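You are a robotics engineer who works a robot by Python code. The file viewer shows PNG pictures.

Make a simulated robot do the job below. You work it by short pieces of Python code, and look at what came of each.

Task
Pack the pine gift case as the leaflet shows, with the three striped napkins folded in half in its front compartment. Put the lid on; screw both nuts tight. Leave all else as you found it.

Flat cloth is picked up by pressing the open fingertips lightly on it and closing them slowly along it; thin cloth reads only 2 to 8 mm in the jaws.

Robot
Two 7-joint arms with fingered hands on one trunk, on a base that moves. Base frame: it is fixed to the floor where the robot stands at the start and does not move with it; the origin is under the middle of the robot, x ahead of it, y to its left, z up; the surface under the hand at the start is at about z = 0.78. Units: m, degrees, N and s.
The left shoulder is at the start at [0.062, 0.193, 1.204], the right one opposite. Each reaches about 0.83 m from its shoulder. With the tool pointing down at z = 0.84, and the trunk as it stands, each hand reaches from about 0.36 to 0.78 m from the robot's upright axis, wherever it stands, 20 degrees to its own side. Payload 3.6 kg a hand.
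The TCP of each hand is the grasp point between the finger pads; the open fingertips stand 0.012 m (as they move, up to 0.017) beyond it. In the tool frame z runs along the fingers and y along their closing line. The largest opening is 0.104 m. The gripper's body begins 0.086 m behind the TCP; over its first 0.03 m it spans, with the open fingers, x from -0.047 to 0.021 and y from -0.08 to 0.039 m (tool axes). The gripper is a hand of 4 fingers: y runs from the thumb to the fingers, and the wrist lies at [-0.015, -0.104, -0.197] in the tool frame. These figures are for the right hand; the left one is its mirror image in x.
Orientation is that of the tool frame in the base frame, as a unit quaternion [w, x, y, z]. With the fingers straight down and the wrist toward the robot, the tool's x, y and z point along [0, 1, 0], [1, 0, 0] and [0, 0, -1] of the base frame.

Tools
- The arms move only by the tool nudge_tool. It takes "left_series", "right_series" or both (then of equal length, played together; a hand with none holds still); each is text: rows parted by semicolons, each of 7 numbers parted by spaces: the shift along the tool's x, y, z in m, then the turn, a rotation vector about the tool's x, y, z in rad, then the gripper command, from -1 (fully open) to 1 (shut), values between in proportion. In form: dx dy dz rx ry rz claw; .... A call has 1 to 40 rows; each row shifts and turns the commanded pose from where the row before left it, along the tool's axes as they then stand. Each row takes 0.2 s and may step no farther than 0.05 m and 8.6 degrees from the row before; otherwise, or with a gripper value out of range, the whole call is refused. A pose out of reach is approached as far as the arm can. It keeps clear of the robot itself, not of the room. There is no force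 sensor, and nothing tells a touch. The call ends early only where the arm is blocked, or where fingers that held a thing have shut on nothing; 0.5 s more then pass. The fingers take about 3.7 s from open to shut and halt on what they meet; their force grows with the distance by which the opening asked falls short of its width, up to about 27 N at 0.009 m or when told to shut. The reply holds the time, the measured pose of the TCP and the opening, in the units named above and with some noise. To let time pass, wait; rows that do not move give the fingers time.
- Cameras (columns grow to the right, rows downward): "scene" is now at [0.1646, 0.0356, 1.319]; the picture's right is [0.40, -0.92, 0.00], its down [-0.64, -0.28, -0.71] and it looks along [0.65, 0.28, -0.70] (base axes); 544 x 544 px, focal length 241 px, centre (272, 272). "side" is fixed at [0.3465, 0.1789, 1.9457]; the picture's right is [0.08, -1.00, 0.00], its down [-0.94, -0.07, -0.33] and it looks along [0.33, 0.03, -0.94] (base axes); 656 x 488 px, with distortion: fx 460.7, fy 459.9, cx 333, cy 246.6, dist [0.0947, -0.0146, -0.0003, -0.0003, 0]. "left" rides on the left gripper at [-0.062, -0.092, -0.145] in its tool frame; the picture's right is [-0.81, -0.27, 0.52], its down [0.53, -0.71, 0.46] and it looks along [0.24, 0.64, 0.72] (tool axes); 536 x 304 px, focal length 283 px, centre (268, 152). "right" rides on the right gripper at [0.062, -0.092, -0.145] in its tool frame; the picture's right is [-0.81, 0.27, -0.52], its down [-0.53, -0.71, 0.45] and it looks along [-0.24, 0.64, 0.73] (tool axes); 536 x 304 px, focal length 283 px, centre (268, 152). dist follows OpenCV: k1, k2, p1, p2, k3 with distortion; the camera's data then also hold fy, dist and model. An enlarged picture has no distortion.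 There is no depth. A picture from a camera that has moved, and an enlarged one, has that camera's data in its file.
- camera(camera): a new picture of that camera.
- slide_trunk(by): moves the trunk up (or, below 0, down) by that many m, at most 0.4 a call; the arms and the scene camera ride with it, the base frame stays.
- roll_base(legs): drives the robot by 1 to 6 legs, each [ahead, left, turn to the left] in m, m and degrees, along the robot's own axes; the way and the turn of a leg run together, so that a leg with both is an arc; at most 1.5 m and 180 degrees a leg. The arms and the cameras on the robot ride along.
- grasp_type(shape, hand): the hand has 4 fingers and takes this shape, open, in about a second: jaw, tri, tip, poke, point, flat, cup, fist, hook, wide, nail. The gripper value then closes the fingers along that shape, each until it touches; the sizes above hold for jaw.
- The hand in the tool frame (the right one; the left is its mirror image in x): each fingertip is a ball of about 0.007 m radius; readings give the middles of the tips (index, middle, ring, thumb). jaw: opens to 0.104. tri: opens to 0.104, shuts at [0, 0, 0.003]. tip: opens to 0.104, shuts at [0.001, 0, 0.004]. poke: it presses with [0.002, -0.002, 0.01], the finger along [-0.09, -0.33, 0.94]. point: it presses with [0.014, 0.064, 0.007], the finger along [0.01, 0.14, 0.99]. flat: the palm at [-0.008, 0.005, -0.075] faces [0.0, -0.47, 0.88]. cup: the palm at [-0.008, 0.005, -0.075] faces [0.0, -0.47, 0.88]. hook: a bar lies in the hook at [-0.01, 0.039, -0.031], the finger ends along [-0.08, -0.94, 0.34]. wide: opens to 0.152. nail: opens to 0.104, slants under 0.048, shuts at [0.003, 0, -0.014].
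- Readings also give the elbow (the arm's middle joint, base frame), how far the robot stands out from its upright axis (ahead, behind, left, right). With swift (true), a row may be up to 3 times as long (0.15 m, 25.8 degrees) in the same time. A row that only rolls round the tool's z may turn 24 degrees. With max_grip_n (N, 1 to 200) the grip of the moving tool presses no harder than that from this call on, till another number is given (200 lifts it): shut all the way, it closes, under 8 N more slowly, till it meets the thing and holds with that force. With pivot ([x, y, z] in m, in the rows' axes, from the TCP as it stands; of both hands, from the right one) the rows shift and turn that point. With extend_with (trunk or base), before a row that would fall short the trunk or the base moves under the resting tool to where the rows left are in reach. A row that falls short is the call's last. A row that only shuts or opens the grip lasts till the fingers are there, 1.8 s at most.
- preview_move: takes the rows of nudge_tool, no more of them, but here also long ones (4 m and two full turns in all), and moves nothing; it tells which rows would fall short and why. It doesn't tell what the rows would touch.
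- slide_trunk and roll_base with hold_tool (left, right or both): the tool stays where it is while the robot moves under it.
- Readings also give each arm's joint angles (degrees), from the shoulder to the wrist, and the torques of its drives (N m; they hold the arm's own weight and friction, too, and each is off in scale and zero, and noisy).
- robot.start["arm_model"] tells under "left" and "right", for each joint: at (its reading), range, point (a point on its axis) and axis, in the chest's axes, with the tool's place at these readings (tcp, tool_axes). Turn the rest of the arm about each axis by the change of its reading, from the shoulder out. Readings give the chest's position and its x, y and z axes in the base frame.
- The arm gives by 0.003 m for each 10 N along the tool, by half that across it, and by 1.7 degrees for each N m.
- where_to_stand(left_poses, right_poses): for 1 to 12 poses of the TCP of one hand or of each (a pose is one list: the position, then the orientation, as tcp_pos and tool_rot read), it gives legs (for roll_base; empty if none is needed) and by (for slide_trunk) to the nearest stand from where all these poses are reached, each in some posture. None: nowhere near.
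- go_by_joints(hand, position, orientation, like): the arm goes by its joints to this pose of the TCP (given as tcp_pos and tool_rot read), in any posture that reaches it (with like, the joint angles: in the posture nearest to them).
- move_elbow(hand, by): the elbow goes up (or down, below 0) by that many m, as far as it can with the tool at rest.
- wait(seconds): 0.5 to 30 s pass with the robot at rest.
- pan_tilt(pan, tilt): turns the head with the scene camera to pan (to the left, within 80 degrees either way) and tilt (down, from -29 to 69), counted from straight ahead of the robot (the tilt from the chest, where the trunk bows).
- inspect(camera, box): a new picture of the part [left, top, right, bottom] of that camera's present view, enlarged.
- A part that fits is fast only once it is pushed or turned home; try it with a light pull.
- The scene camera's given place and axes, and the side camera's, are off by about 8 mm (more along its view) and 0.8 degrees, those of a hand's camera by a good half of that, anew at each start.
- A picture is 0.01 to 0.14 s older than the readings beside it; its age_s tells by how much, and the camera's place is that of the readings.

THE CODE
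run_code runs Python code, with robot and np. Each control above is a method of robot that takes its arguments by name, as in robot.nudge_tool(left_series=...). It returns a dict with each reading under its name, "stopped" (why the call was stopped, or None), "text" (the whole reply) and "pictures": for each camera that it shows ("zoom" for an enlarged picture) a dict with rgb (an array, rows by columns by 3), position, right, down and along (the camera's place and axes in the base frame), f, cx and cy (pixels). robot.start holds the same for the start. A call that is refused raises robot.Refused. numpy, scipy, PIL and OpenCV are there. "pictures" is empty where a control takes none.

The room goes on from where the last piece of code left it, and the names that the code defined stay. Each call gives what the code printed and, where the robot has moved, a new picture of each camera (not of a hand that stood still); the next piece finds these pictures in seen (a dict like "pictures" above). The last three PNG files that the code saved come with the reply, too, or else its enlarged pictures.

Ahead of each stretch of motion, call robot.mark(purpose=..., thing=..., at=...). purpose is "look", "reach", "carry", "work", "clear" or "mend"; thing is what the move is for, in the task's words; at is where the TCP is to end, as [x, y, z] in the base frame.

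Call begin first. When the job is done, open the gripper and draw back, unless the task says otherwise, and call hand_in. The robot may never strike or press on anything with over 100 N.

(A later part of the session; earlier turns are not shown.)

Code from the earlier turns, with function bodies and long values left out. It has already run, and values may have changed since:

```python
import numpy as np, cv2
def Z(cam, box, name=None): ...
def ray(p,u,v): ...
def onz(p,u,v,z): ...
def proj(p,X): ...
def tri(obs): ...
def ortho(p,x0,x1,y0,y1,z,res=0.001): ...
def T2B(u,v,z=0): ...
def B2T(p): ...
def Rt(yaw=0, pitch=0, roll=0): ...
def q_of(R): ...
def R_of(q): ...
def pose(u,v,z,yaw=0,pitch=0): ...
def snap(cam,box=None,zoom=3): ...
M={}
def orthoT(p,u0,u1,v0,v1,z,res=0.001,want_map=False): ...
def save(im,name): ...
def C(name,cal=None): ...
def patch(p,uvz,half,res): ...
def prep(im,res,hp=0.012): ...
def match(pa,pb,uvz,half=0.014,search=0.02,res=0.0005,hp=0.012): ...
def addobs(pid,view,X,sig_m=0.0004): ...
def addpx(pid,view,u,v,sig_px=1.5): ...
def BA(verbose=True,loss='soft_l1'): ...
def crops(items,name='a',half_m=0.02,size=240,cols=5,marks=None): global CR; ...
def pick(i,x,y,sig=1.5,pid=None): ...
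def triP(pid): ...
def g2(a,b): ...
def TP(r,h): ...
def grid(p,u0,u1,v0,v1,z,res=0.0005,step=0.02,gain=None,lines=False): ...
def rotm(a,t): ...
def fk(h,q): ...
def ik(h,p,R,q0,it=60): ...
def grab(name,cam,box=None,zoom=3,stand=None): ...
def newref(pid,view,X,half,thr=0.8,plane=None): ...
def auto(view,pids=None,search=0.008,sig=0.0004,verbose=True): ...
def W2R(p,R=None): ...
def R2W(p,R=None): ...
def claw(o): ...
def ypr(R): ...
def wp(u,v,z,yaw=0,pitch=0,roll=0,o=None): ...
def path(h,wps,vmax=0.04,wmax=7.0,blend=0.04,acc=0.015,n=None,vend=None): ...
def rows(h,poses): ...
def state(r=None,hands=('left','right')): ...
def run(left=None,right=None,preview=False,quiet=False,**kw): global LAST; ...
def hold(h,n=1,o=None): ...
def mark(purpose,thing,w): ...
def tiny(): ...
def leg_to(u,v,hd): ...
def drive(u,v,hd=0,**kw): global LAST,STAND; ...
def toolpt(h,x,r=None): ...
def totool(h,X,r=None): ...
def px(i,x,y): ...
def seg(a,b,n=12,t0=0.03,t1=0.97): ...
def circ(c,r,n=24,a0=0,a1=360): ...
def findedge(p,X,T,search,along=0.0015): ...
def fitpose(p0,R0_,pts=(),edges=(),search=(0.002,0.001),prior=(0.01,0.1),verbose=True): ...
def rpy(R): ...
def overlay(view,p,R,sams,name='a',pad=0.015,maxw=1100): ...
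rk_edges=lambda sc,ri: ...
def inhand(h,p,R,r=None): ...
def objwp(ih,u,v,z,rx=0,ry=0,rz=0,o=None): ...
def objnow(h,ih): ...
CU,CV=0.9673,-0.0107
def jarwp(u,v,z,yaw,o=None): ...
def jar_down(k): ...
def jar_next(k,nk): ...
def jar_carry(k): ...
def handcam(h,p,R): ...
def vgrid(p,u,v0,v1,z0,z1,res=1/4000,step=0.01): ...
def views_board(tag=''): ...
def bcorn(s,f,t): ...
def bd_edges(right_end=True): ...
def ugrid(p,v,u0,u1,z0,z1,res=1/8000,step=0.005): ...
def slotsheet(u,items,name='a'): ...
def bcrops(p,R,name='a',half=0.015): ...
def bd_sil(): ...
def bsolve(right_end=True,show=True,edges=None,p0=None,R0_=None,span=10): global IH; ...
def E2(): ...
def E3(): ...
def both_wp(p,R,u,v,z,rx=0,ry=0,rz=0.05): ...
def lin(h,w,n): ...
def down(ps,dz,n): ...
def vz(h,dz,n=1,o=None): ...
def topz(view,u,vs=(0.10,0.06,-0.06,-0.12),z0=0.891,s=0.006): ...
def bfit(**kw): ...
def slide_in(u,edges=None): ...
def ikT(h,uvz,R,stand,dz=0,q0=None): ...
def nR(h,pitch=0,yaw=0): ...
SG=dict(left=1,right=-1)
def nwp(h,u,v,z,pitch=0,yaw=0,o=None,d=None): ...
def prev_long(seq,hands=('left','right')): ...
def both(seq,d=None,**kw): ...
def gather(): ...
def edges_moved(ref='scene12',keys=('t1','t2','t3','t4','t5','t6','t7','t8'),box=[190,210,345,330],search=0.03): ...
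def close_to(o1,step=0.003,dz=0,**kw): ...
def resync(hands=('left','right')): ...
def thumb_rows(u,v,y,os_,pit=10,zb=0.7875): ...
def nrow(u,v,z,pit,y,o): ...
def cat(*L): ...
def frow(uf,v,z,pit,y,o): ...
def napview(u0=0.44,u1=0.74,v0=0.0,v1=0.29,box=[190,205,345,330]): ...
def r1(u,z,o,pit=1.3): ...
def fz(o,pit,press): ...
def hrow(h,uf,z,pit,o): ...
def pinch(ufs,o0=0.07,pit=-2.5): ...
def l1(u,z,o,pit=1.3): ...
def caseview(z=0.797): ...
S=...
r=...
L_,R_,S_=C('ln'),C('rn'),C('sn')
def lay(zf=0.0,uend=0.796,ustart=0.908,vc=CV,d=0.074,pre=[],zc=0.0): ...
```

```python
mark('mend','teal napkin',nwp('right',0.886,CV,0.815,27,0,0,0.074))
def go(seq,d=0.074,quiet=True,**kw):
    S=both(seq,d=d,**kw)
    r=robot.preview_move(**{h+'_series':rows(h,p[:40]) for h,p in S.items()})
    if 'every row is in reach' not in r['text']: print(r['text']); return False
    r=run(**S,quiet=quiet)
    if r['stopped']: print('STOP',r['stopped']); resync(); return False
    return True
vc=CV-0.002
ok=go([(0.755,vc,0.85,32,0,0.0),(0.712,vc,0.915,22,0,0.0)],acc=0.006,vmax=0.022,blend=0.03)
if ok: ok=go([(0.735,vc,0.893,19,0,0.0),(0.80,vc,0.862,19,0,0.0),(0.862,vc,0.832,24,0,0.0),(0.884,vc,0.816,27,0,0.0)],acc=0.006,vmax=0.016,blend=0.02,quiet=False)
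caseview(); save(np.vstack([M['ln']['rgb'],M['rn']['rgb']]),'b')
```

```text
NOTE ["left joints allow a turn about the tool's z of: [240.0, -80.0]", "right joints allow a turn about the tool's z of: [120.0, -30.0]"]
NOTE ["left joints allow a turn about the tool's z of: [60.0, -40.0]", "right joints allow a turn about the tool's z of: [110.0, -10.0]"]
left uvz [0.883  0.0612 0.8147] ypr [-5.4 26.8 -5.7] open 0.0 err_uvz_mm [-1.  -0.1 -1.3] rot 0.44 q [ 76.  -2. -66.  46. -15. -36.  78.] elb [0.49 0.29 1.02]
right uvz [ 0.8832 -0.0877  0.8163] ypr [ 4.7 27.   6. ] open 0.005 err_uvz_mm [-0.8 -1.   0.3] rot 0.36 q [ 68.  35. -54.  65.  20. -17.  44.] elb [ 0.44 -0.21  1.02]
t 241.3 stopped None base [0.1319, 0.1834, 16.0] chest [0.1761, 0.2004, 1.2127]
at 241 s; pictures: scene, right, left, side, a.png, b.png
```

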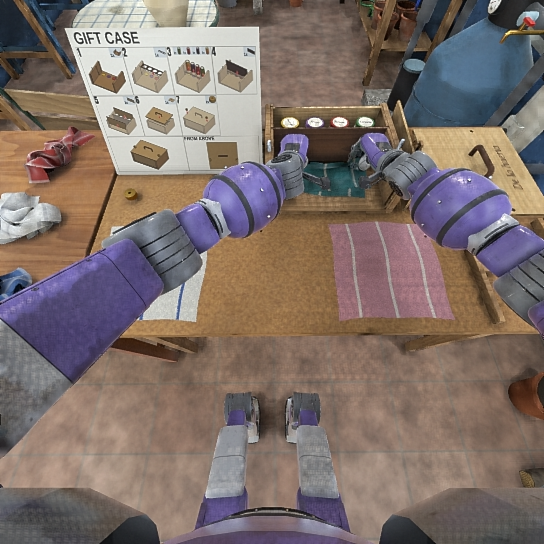

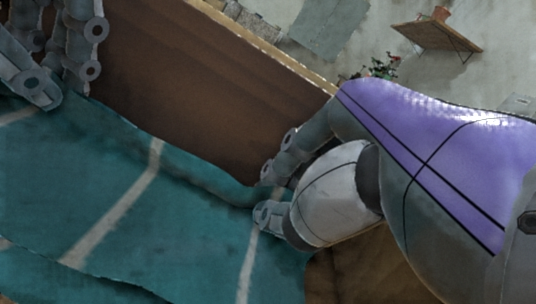

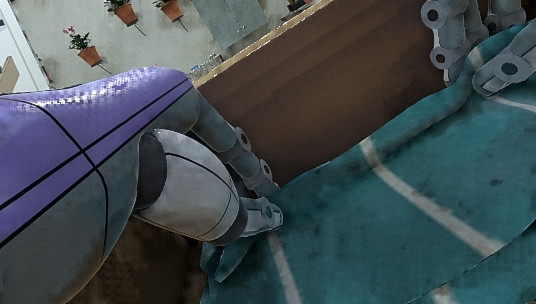

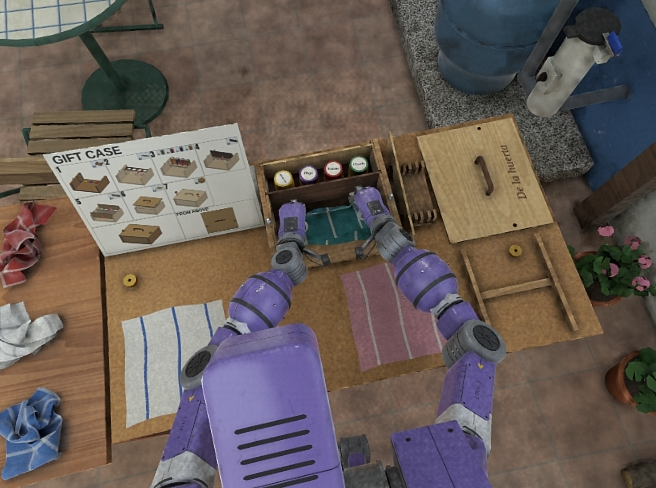

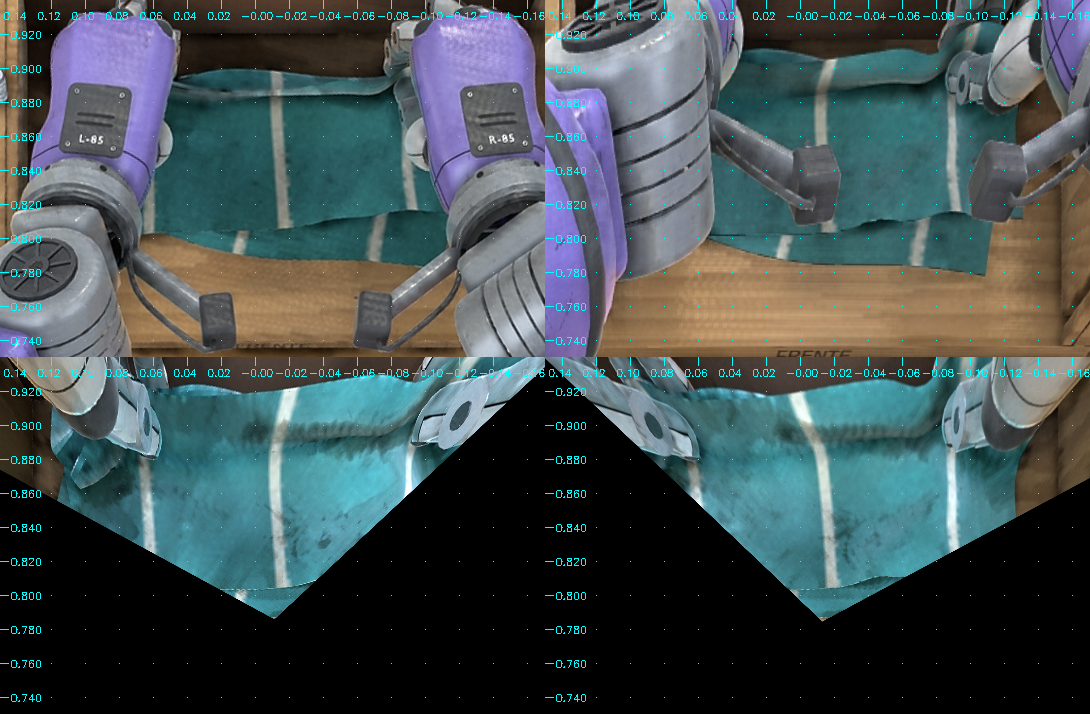

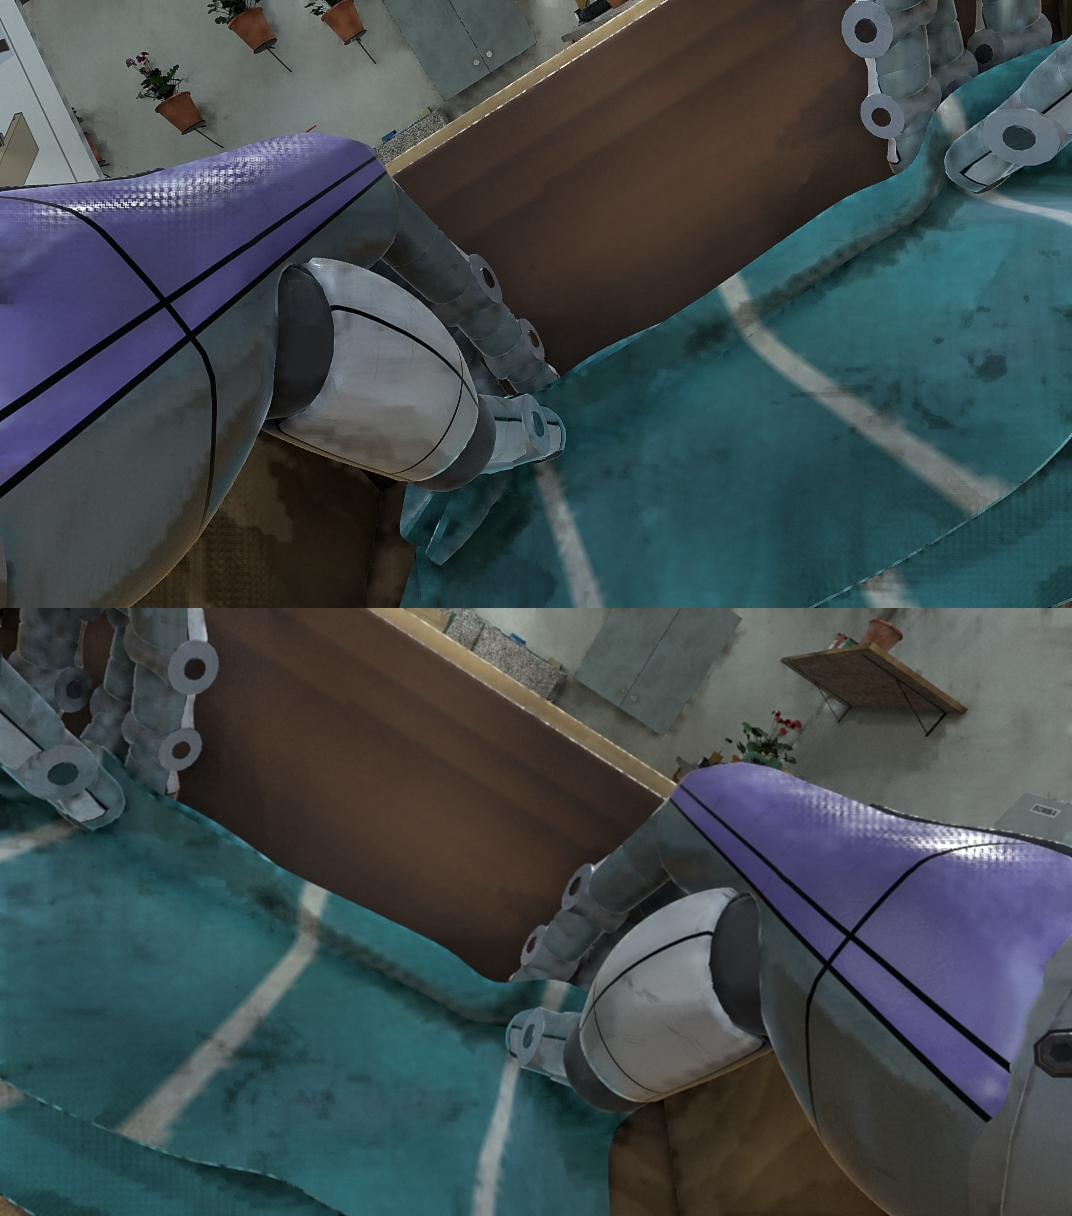

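```python
mark('clear','teal napkin',nwp('right',0.73,vc,0.91,10,0,0,0.074))
S=both([(0.885,vc,0.818,27,0,0.022)],d=0.074,n=3)
r=run(**S,quiet=True); print(r['left_opening'],r['right_opening'],r['stopped'])
if r['stopped']: resync()
ok=go([(0.887,vc,0.86,25,0,0.024),(0.85,vc,0.90,22,0,0.04),(0.73,vc-0.005,0.915,10,0,0.06)],acc=0.006,vmax=0.025,blend=0.03,quiet=False)
caseview(); save(M['dn']['rgb'],'b')
```

```text
Traceback (most recent call last):
  File "code102", line 2, in <module>
    S=both([(0.885,vc,0.818,27,0,0.022)],d=0.074,n=3)
  File "code72", line 8, in both
    n=max(len(path(h,S[h],**kw)) for h in S); return {h:path(h,S[h],n=n,**kw) for h in S}
                                                        ~~~~^^^^^^^^^^^^^^^^^
TypeError: path() got multiple values for keyword argument 'n'
at 241 s; pictures: none, as the robot has not moved
```

```python
S={h:lin(h,nwp(h,0.885,vc,0.818,27,0,0.022,0.074),4) for h in SG}
r=run(**S,quiet=True); print(r['left_opening'],r['right_opening'],r['stopped'])
if r['stopped']: resync()
ok=go([(0.887,vc,0.86,25,0,0.024),(0.85,vc,0.90,22,0,0.04),(0.73,vc-0.005,0.915,10,0,0.06)],acc=0.006,vmax=0.025,blend=0.03,quiet=False)
caseview(); save(M['dn']['rgb'],'b')
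```

```text
NOTE ["left joints allow a turn about the tool's z of: [60.0, -40.0]", "right joints allow a turn about the tool's z of: [110.0, -10.0]"]
0.0235 0.0217 None
NOTE ["left joints allow a turn about the tool's z of: [150.0, -70.0]", "right joints allow a turn about the tool's z of: [140.0, -190.0]"]
left uvz [0.7296 0.0575 0.9135] ypr [-5.   9.9 -5.7] open 0.0575 err_uvz_mm [-0.4  1.2 -1.5] rot 0.29 q [ 78.  12. -68.  99.  13. -83.  68.] elb [0.5  0.37 1.02]
right uvz [ 0.729  -0.0926  0.9144] ypr [ 4.7 10.2  6.1] open 0.0578 err_uvz_mm [-1.  -0.9 -0.6] rot 0.36 q [ 70.  63. -57. 113.  39. -51.  51.] elb [ 0.37 -0.32  1.1 ]
t 245.9 stopped None base [0.1319, 0.1834, 16.0] chest [0.1764, 0.2004, 1.2124]
at 246 s; pictures: scene, right, left, side, a.png, b.png
```

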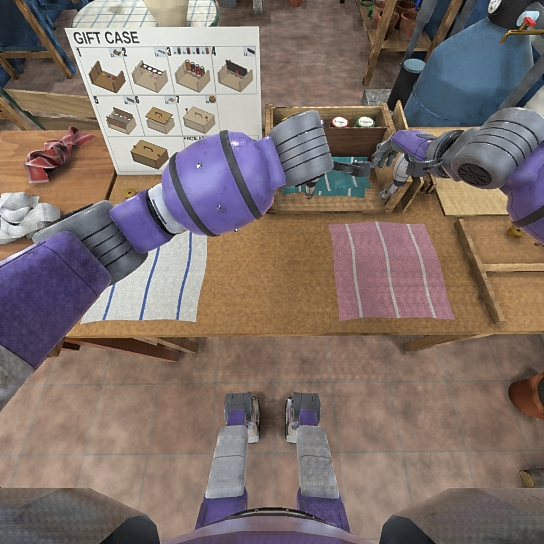

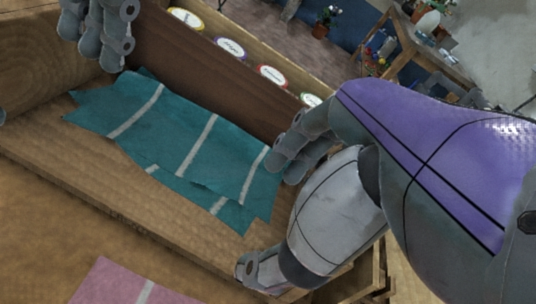

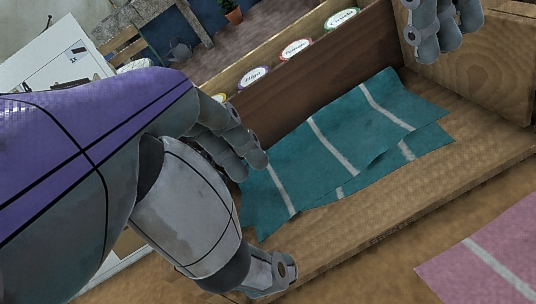

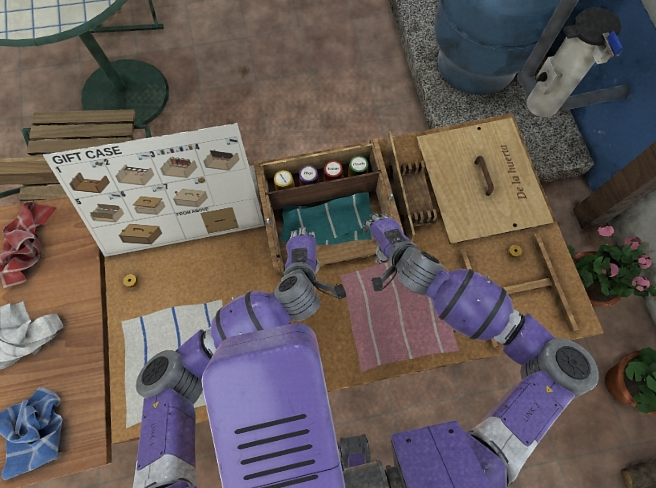

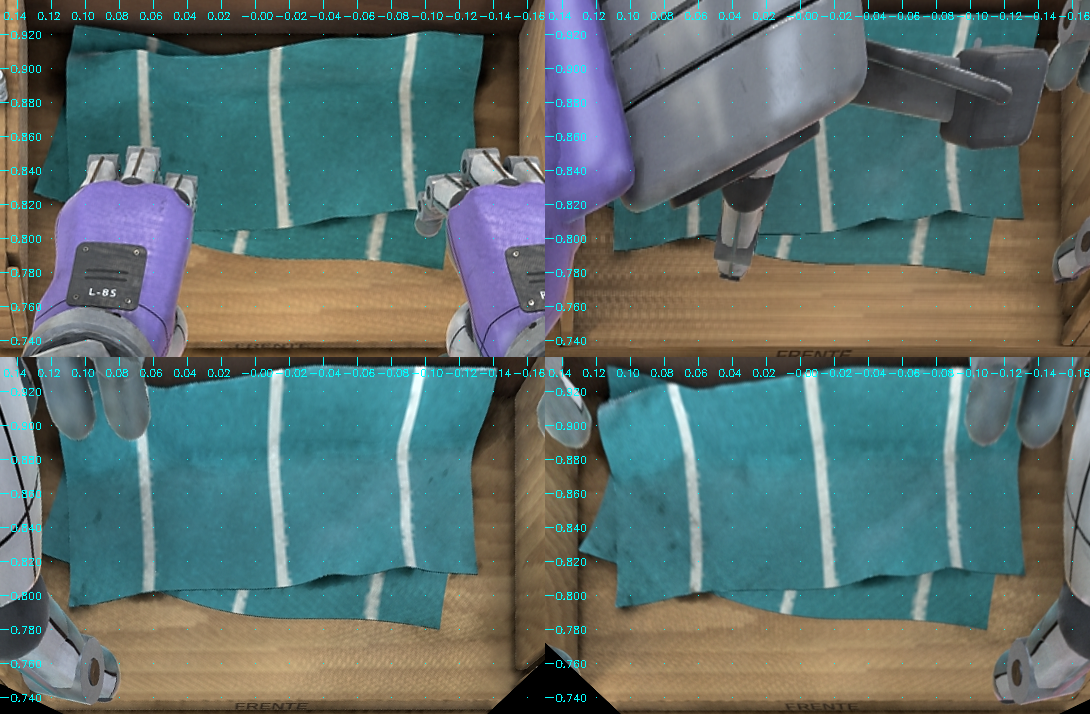

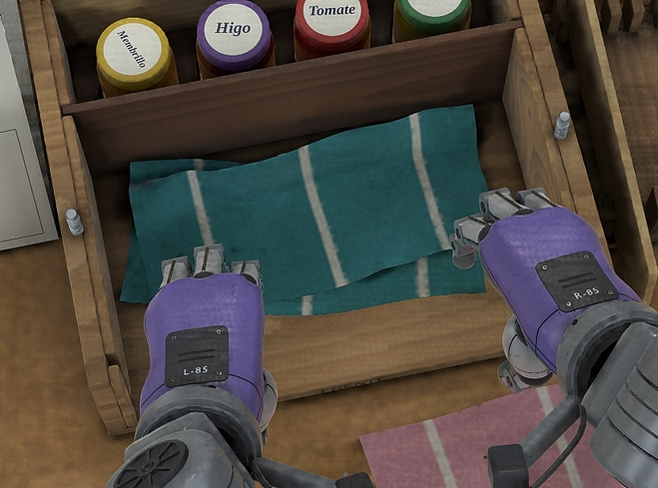

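```python
def fing(h,uf,vt,z,o=0.07,pit=-2.5,yaw=0):
    """pose of one hand with its finger tips at u=uf, TCP at v=vt"""
    return nwp(h,uf-(o/2+0.007),vt,z,pit,yaw,o,0.0)
zc=fz(0.07,-2.5,0.002)+0.0135+0.0035; print(zc)
W=[fing('right',0.825,-0.088,0.86),fing('right',0.833,-0.088,zc+0.012),fing('right',0.833,-0.088,zc)]
P=path('right',W,vmax=0.025,acc=0.006,vend=0.002,blend=0.02)
P+= [fing('right',0.833-0.005*k,-0.088+0.0025*k,zc) for k in (1,2,3)]
r=run(right=P,preview=True)
if 'every row is in reach' in r['text']:
    mark('mend','teal napkin',P[-1]); r=run(right=P); print(r['right_fingertips'])
    caseview(); save(M['ln']['rgb'],'b')
```

```text
0.810032014269344
15 rows; every row is in reach
right fingertips at the last pose, as now bent (base frame): [[0.798, 0.161, 0.805], [0.804, 0.145, 0.803], [0.81, 0.129, 0.805], [0.73, 0.128, 0.808]]
NOTE ["right joints allow a turn about the tool's z of: [110.0, -70.0]"]
right uvz [ 0.7752 -0.0816  0.8104] ypr [ 4.8 -2.4  5.9] open 0.0685 err_uvz_mm [-0.8 -1.1  0.4] rot 0.24 q [ 74.  46. -63.  84.  49. -50.  36.] elb [ 0.43 -0.26  1.06]
t 249.2 stopped None base [0.1319, 0.1834, 16.0] chest [0.1762, 0.2004, 1.2125]
[[0.0063, 0.0422, 0.0046], [-0.0112, 0.0425, 0.004], [-0.0281, 0.0423, -0.0001], [0.0, -0.0434, 0.0022]]
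at 249 s; pictures: scene, right, side, a.png, b.png
```

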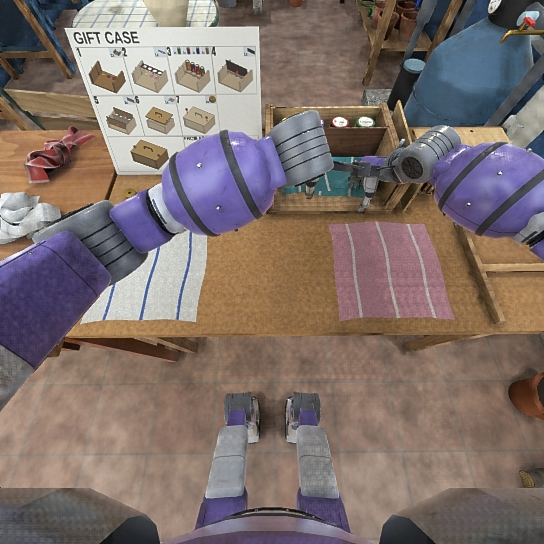

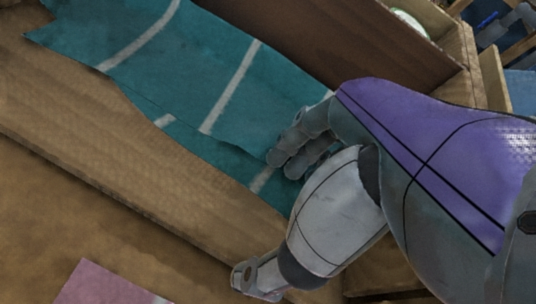

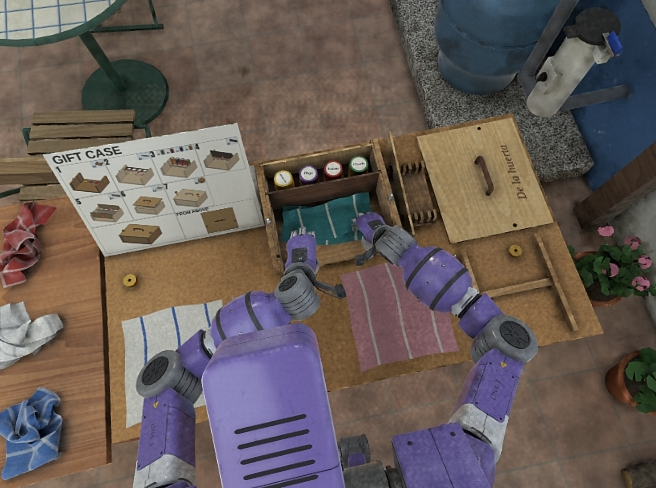

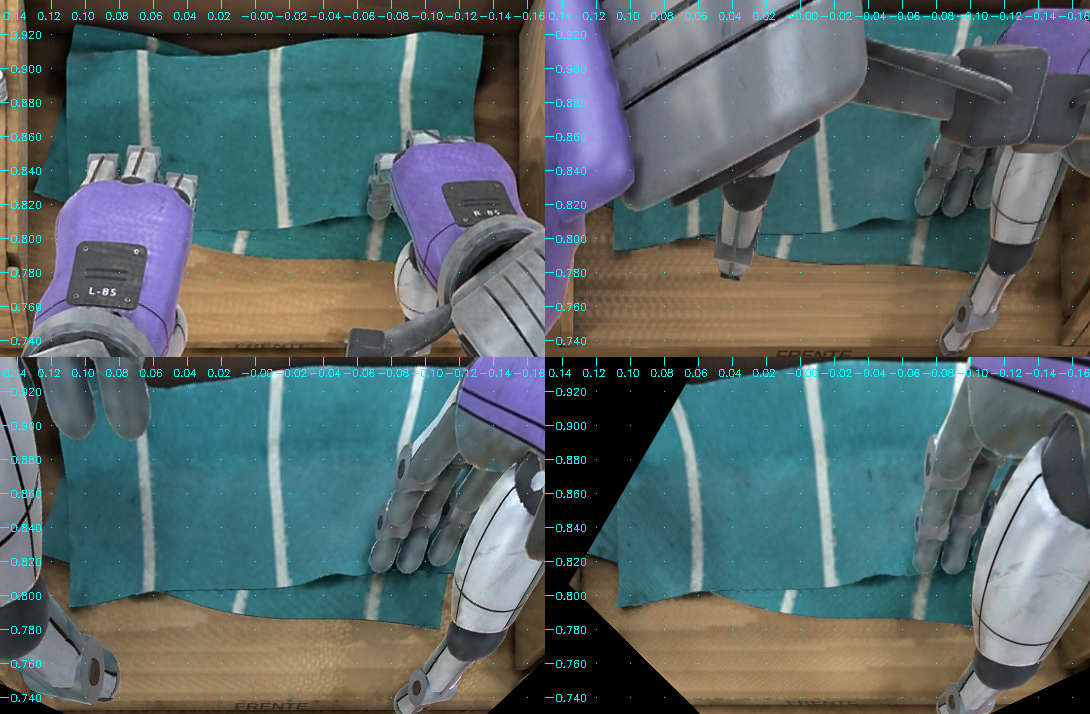

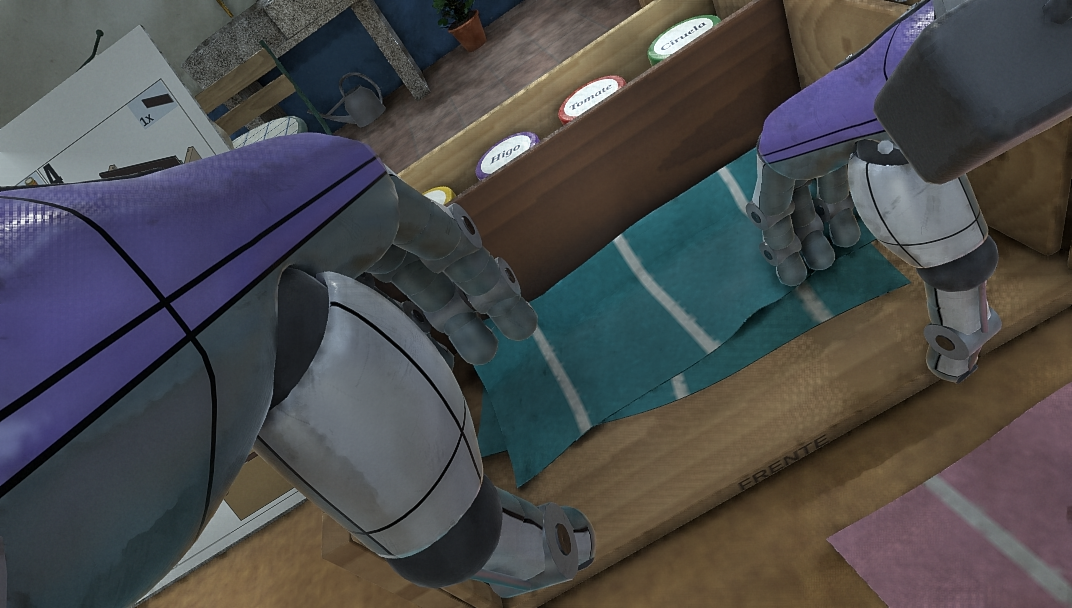

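```python
zc=0.8068
P=[fing('right',0.824,-0.084,0.811),fing('right',0.829,-0.088,0.810),fing('right',0.830,-0.088,zc+0.001),fing('right',0.830,-0.088,zc)]
P+= [fing('right',0.830-0.004*k,-0.088+0.002*k,zc) for k in (1,2,3)]
mark('mend','teal napkin',P[-1]); r=run(right=P); print(r['right_fingertips'])
caseview(); save(M['ln']['rgb'],'b')
```

```text
NOTE ["right joints allow a turn about the tool's z of: [110.0, -70.0]"]
right uvz [ 0.7753 -0.0831  0.8076] ypr [ 5.  -2.2  5.9] open 0.0698 err_uvz_mm [-0.7 -1.1  0.8] rot 0.34 q [ 74.  46. -63.  83.  48. -50.  36.] elb [ 0.43 -0.26  1.06]
t 251.1 stopped None base [0.1319, 0.1834, 16.0] chest [0.1762, 0.2005, 1.2125]
[[0.0063, 0.0422, 0.0046], [-0.0111, 0.044, 0.0039], [-0.0281, 0.0423, -0.0001], [0.0, -0.0434, 0.0022]]
at 251 s; pictures: scene, side, a.png, b.png
```

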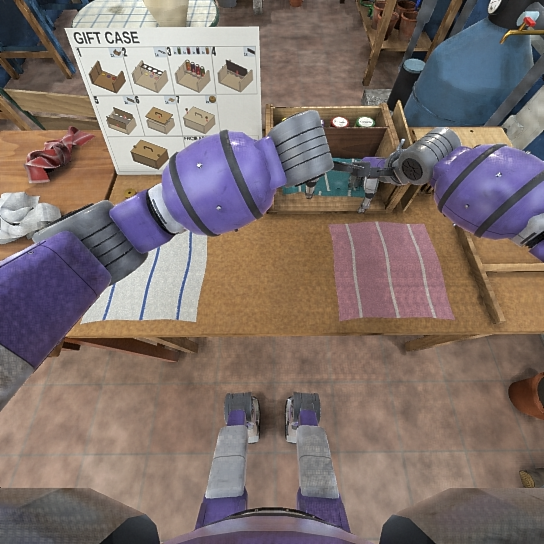

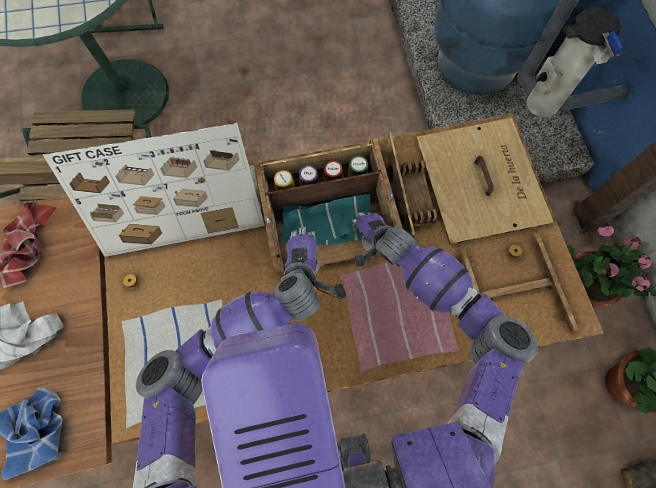

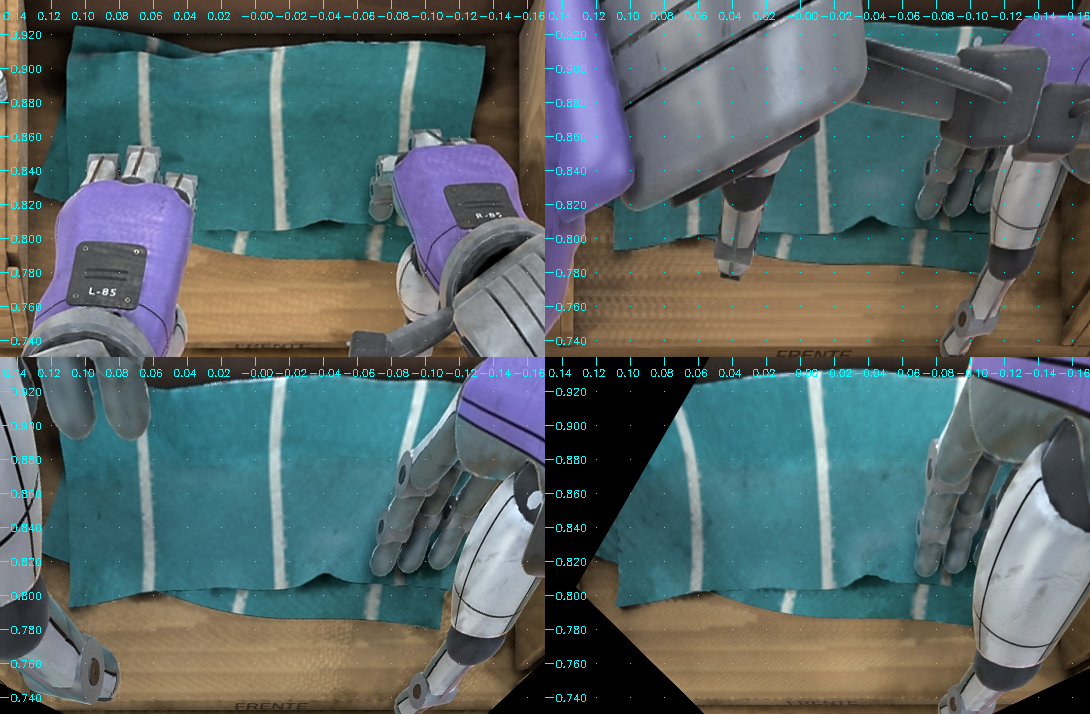

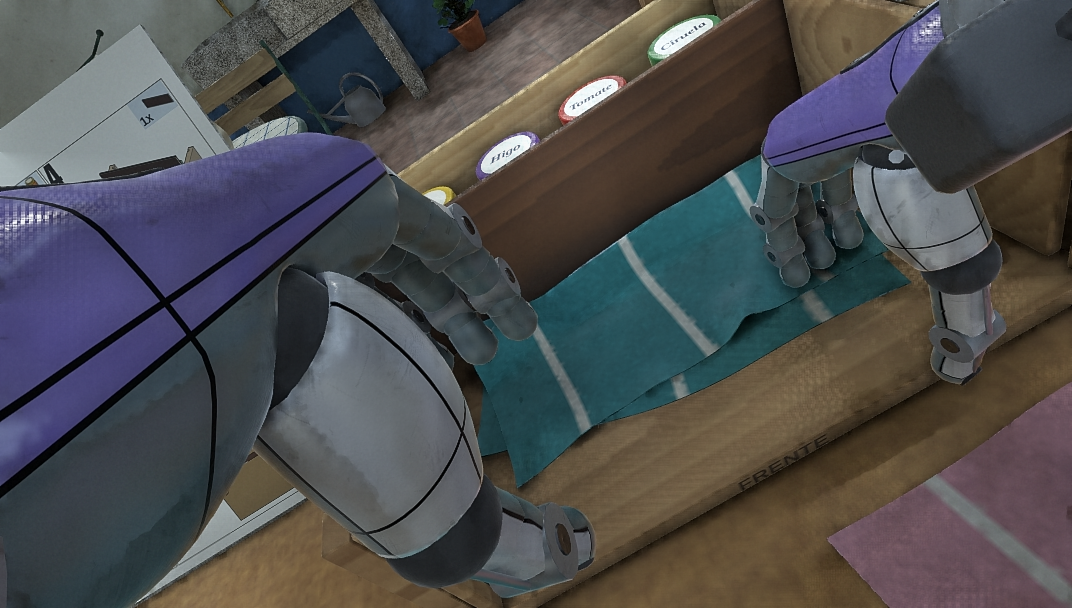

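```python
zl=0.8072
W=[fing('left',0.825,0.052,0.86),fing('left',0.838,0.052,zl+0.012),fing('left',0.838,0.052,zl)]
PL=path('left',W,vmax=0.025,acc=0.006,vend=0.002,blend=0.02)
PR=hold('right',len(PL))
for k in range(1,7):
    PL.append(fing('left',0.838+0.0036*k,0.052+0.0025*k,zl)); PR.append(fing('right',0.818-0.0036*k,-0.082+0.0023*k,zc-0.0003))
r=run(left=PL,right=PR,preview=True)
if 'every row is in reach' in r['text']:
    mark('mend','teal napkin',PL[-1]); r=run(left=PL,right=PR); print(r['left_fingertips'],r['right_fingertips'])
    caseview(); save(np.vstack([M['ln']['rgb'],M['rn']['rgb']]),'b')
```

```text
19 rows; every row is in reach
left fingertips at the last pose, as now bent (base frame): [[0.801, 0.298, 0.8], [0.798, 0.315, 0.799], [0.794, 0.332, 0.801], [0.728, 0.289, 0.804]]
right fingertips at the last pose, as now bent (base frame): [[0.778, 0.169, 0.801], [0.786, 0.154, 0.799], [0.791, 0.137, 0.802], [0.701, 0.132, 0.805]]
NOTE ["left joints allow a turn about the tool's z of: [50.0, -40.0]", "right joints allow a turn about the tool's z of: [60.0, -90.0]"]
left uvz [0.8166 0.0672 0.8073] ypr [-5.2 -2.3 -6. ] open 0.0683 err_uvz_mm [-1.   0.2  0.1] rot 0.25 q [ 81.  -0. -65.  52.  27. -58.  50.] elb [0.51 0.3  1.04]
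right uvz [ 0.753  -0.069   0.8078] ypr [ 4.9 -1.9  5.9] open 0.069 err_uvz_mm [-1.4 -0.8  1.3] rot 0.57 q [ 71.  47. -62.  90.  44. -52.  41.] elb [ 0.42 -0.26  1.05]
t 255.5 stopped None base [0.1319, 0.1834, 16.0] chest [0.1755, 0.2003, 1.2125]
[[-0.0059, 0.041, 0.0034], [0.0104, 0.0426, 0.0044], [0.028, 0.0414, 0.0003], [0.0, -0.0445, 0.0033]] [[0.0063, 0.0422, 0.0046], [-0.0111, 0.0424, 0.0047], [-0.0281, 0.0423, -0.0001], [0.0, -0.0434, 0.0022]]
at 255 s; pictures: scene, right, left, side, a.png, b.png
```

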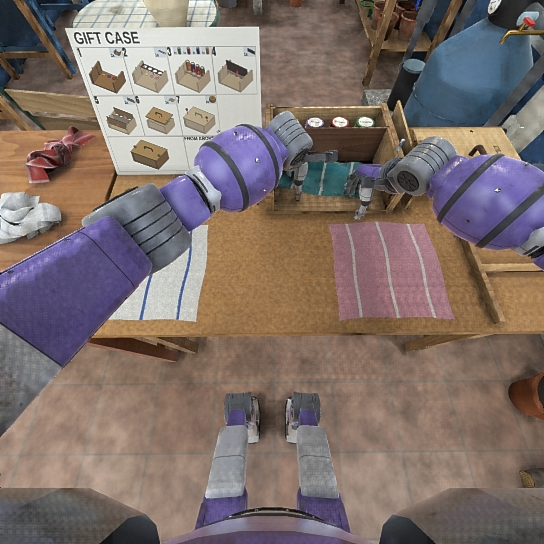

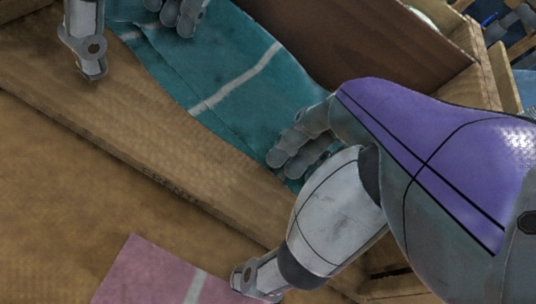

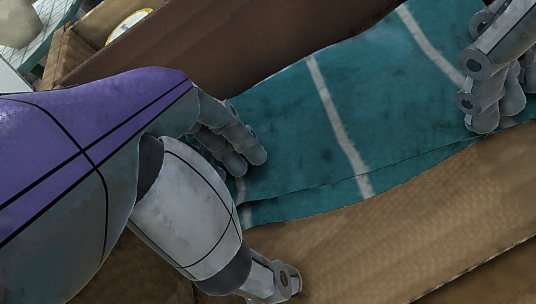

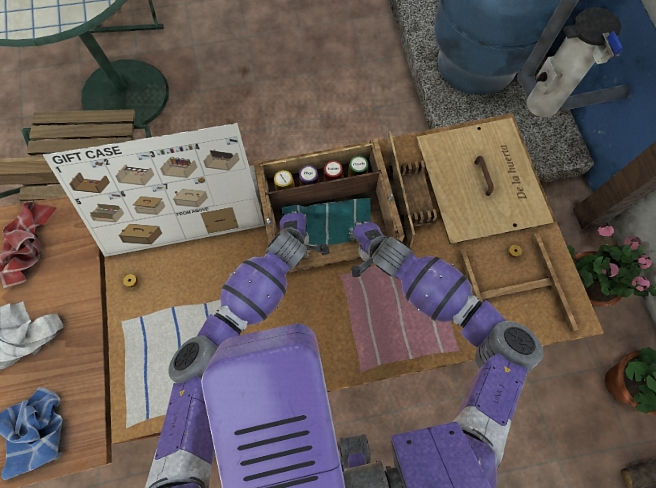

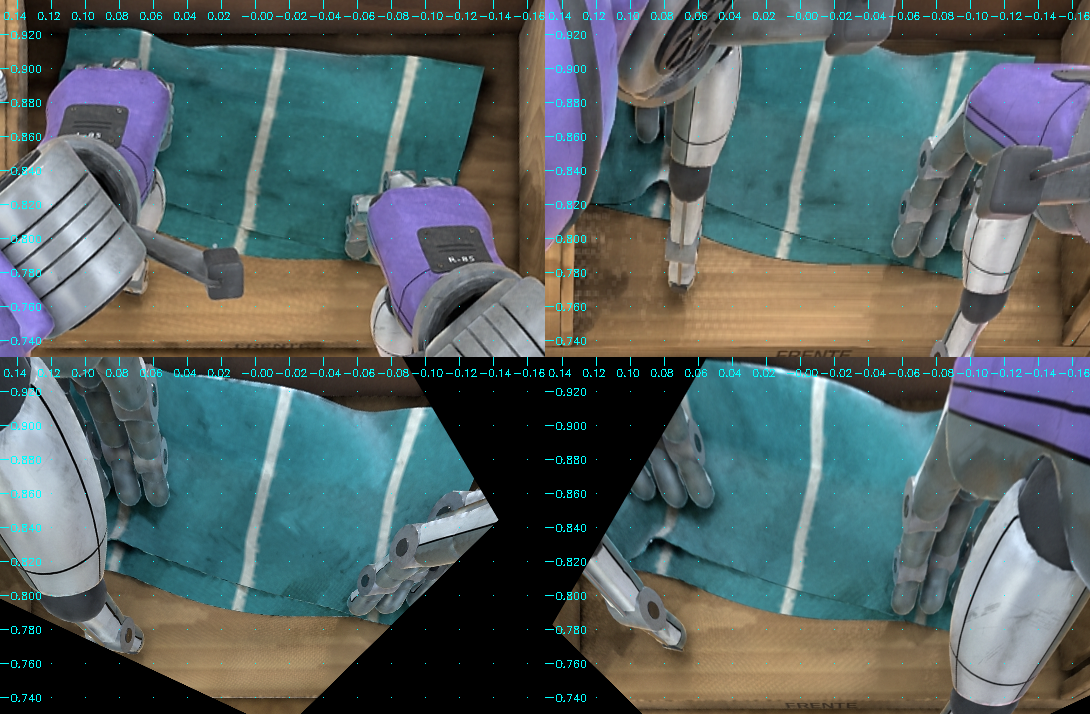

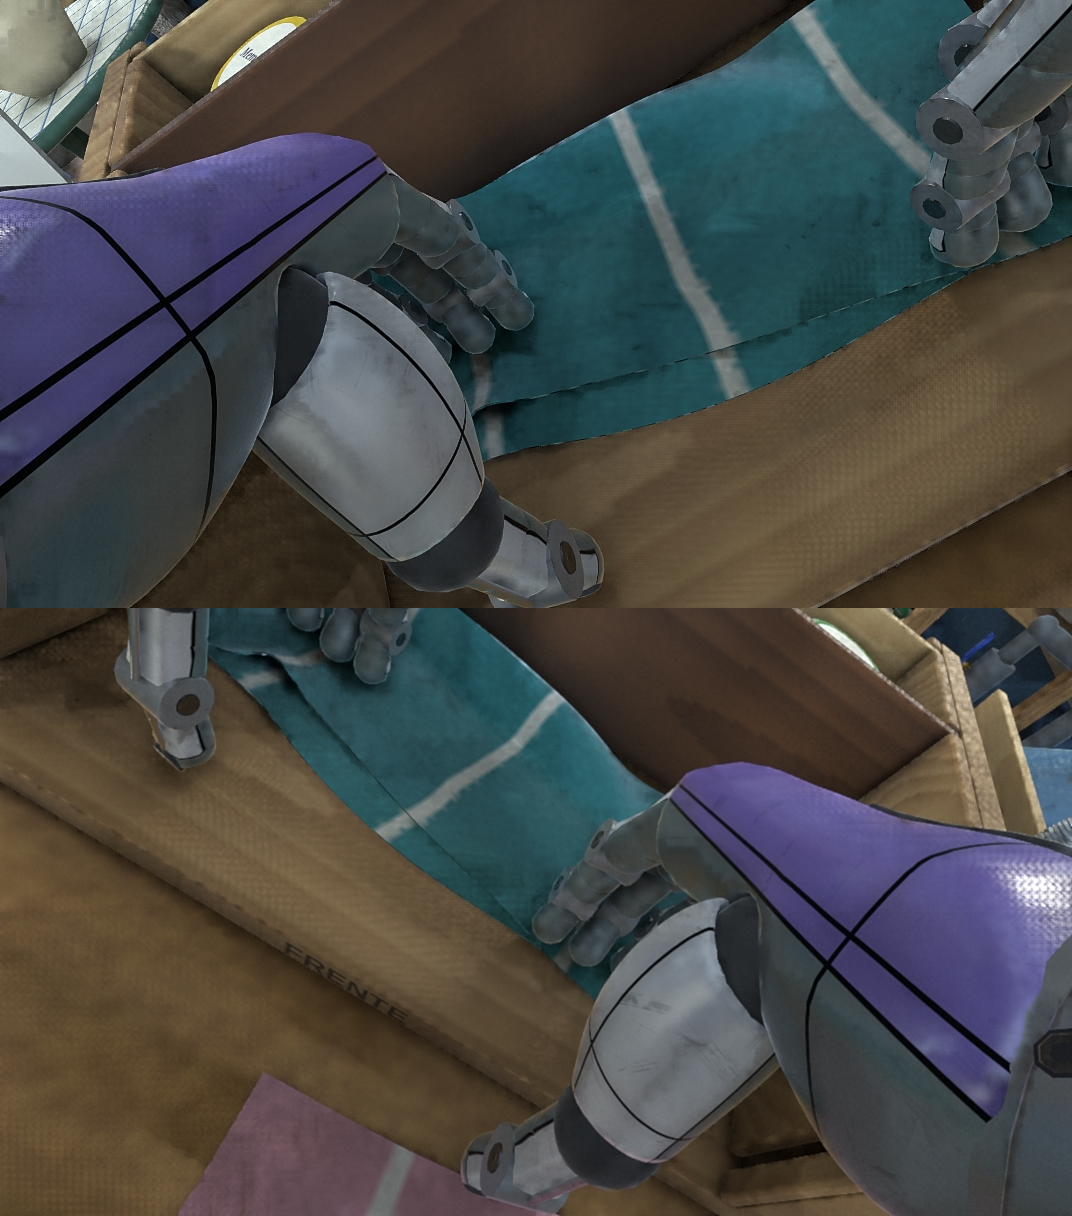

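```python
import linecache
ks=sorted([k for k in linecache.cache if k.startswith('code')],key=lambda s:int(s[4:]))
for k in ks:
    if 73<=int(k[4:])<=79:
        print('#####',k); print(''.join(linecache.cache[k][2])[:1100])
grab('dn','side',[325,245,475,385],4); grab('sn','scene',[315,205,470,335],4)
save(np.hstack([grid(C(vw),0.43,0.74,-0.28,0.02,0.783,1/2000,step=0.02) for vw in ('dn','sn')]),'a')
```

```text
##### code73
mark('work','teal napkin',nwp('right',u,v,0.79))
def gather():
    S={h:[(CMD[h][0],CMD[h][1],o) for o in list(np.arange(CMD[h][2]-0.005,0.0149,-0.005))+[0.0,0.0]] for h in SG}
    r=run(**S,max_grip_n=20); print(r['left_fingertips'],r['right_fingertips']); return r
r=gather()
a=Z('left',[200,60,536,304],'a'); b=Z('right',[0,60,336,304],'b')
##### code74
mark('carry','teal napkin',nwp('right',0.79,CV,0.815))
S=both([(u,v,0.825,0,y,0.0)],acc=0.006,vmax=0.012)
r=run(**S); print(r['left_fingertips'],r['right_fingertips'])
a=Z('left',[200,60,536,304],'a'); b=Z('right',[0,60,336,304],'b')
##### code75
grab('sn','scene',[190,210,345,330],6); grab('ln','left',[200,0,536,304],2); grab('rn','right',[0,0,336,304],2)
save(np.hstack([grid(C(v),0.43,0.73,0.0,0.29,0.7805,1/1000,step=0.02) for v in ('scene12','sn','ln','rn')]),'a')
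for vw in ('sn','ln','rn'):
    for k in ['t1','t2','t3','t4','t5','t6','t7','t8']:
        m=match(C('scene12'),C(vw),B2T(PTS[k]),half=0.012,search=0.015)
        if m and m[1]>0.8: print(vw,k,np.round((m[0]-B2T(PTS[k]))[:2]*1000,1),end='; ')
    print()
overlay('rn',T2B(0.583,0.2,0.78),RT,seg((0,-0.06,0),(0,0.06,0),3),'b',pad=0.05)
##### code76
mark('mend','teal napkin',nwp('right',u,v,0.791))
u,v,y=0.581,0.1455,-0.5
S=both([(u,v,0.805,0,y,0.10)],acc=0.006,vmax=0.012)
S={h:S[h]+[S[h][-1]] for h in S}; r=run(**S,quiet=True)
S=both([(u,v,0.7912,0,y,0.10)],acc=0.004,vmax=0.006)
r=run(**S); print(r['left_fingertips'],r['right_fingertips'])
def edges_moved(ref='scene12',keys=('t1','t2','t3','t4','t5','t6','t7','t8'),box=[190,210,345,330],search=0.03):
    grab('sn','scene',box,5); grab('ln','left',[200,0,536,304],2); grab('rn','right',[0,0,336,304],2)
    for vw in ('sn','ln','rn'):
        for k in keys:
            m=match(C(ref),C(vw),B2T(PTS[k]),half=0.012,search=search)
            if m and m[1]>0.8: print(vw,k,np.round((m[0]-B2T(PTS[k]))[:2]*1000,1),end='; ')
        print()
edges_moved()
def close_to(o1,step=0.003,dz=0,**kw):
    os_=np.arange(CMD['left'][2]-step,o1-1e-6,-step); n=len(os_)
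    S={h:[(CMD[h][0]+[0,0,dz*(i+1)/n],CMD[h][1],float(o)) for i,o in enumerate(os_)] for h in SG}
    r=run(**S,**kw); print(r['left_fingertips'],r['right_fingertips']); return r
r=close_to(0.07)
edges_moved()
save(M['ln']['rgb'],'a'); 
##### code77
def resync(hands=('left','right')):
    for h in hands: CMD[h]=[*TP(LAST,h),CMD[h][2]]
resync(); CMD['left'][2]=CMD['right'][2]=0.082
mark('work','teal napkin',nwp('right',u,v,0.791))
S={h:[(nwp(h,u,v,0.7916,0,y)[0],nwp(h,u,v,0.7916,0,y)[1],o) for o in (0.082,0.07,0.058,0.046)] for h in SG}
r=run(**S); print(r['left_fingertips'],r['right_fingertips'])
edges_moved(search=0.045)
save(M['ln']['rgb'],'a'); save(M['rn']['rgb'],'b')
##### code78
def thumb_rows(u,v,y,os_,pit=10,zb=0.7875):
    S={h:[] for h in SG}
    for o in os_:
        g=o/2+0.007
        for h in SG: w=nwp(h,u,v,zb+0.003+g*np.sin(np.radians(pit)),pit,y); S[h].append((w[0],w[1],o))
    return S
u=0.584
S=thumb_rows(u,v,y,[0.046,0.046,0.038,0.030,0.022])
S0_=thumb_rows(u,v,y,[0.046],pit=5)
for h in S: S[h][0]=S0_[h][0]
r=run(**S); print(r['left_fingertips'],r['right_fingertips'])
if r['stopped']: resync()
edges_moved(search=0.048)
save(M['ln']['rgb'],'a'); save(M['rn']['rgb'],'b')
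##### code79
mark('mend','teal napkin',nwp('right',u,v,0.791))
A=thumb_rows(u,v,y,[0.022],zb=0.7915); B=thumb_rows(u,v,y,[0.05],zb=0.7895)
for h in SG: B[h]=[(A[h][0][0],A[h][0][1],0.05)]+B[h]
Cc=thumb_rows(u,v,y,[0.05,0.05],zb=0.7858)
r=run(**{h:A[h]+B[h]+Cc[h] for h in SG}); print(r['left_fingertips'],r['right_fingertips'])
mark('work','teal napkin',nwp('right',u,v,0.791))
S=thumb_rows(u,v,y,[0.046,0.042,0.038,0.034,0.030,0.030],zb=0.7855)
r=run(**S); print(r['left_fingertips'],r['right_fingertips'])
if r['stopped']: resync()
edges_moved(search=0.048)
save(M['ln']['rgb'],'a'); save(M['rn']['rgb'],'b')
at 255 s; pictures: a.png
```

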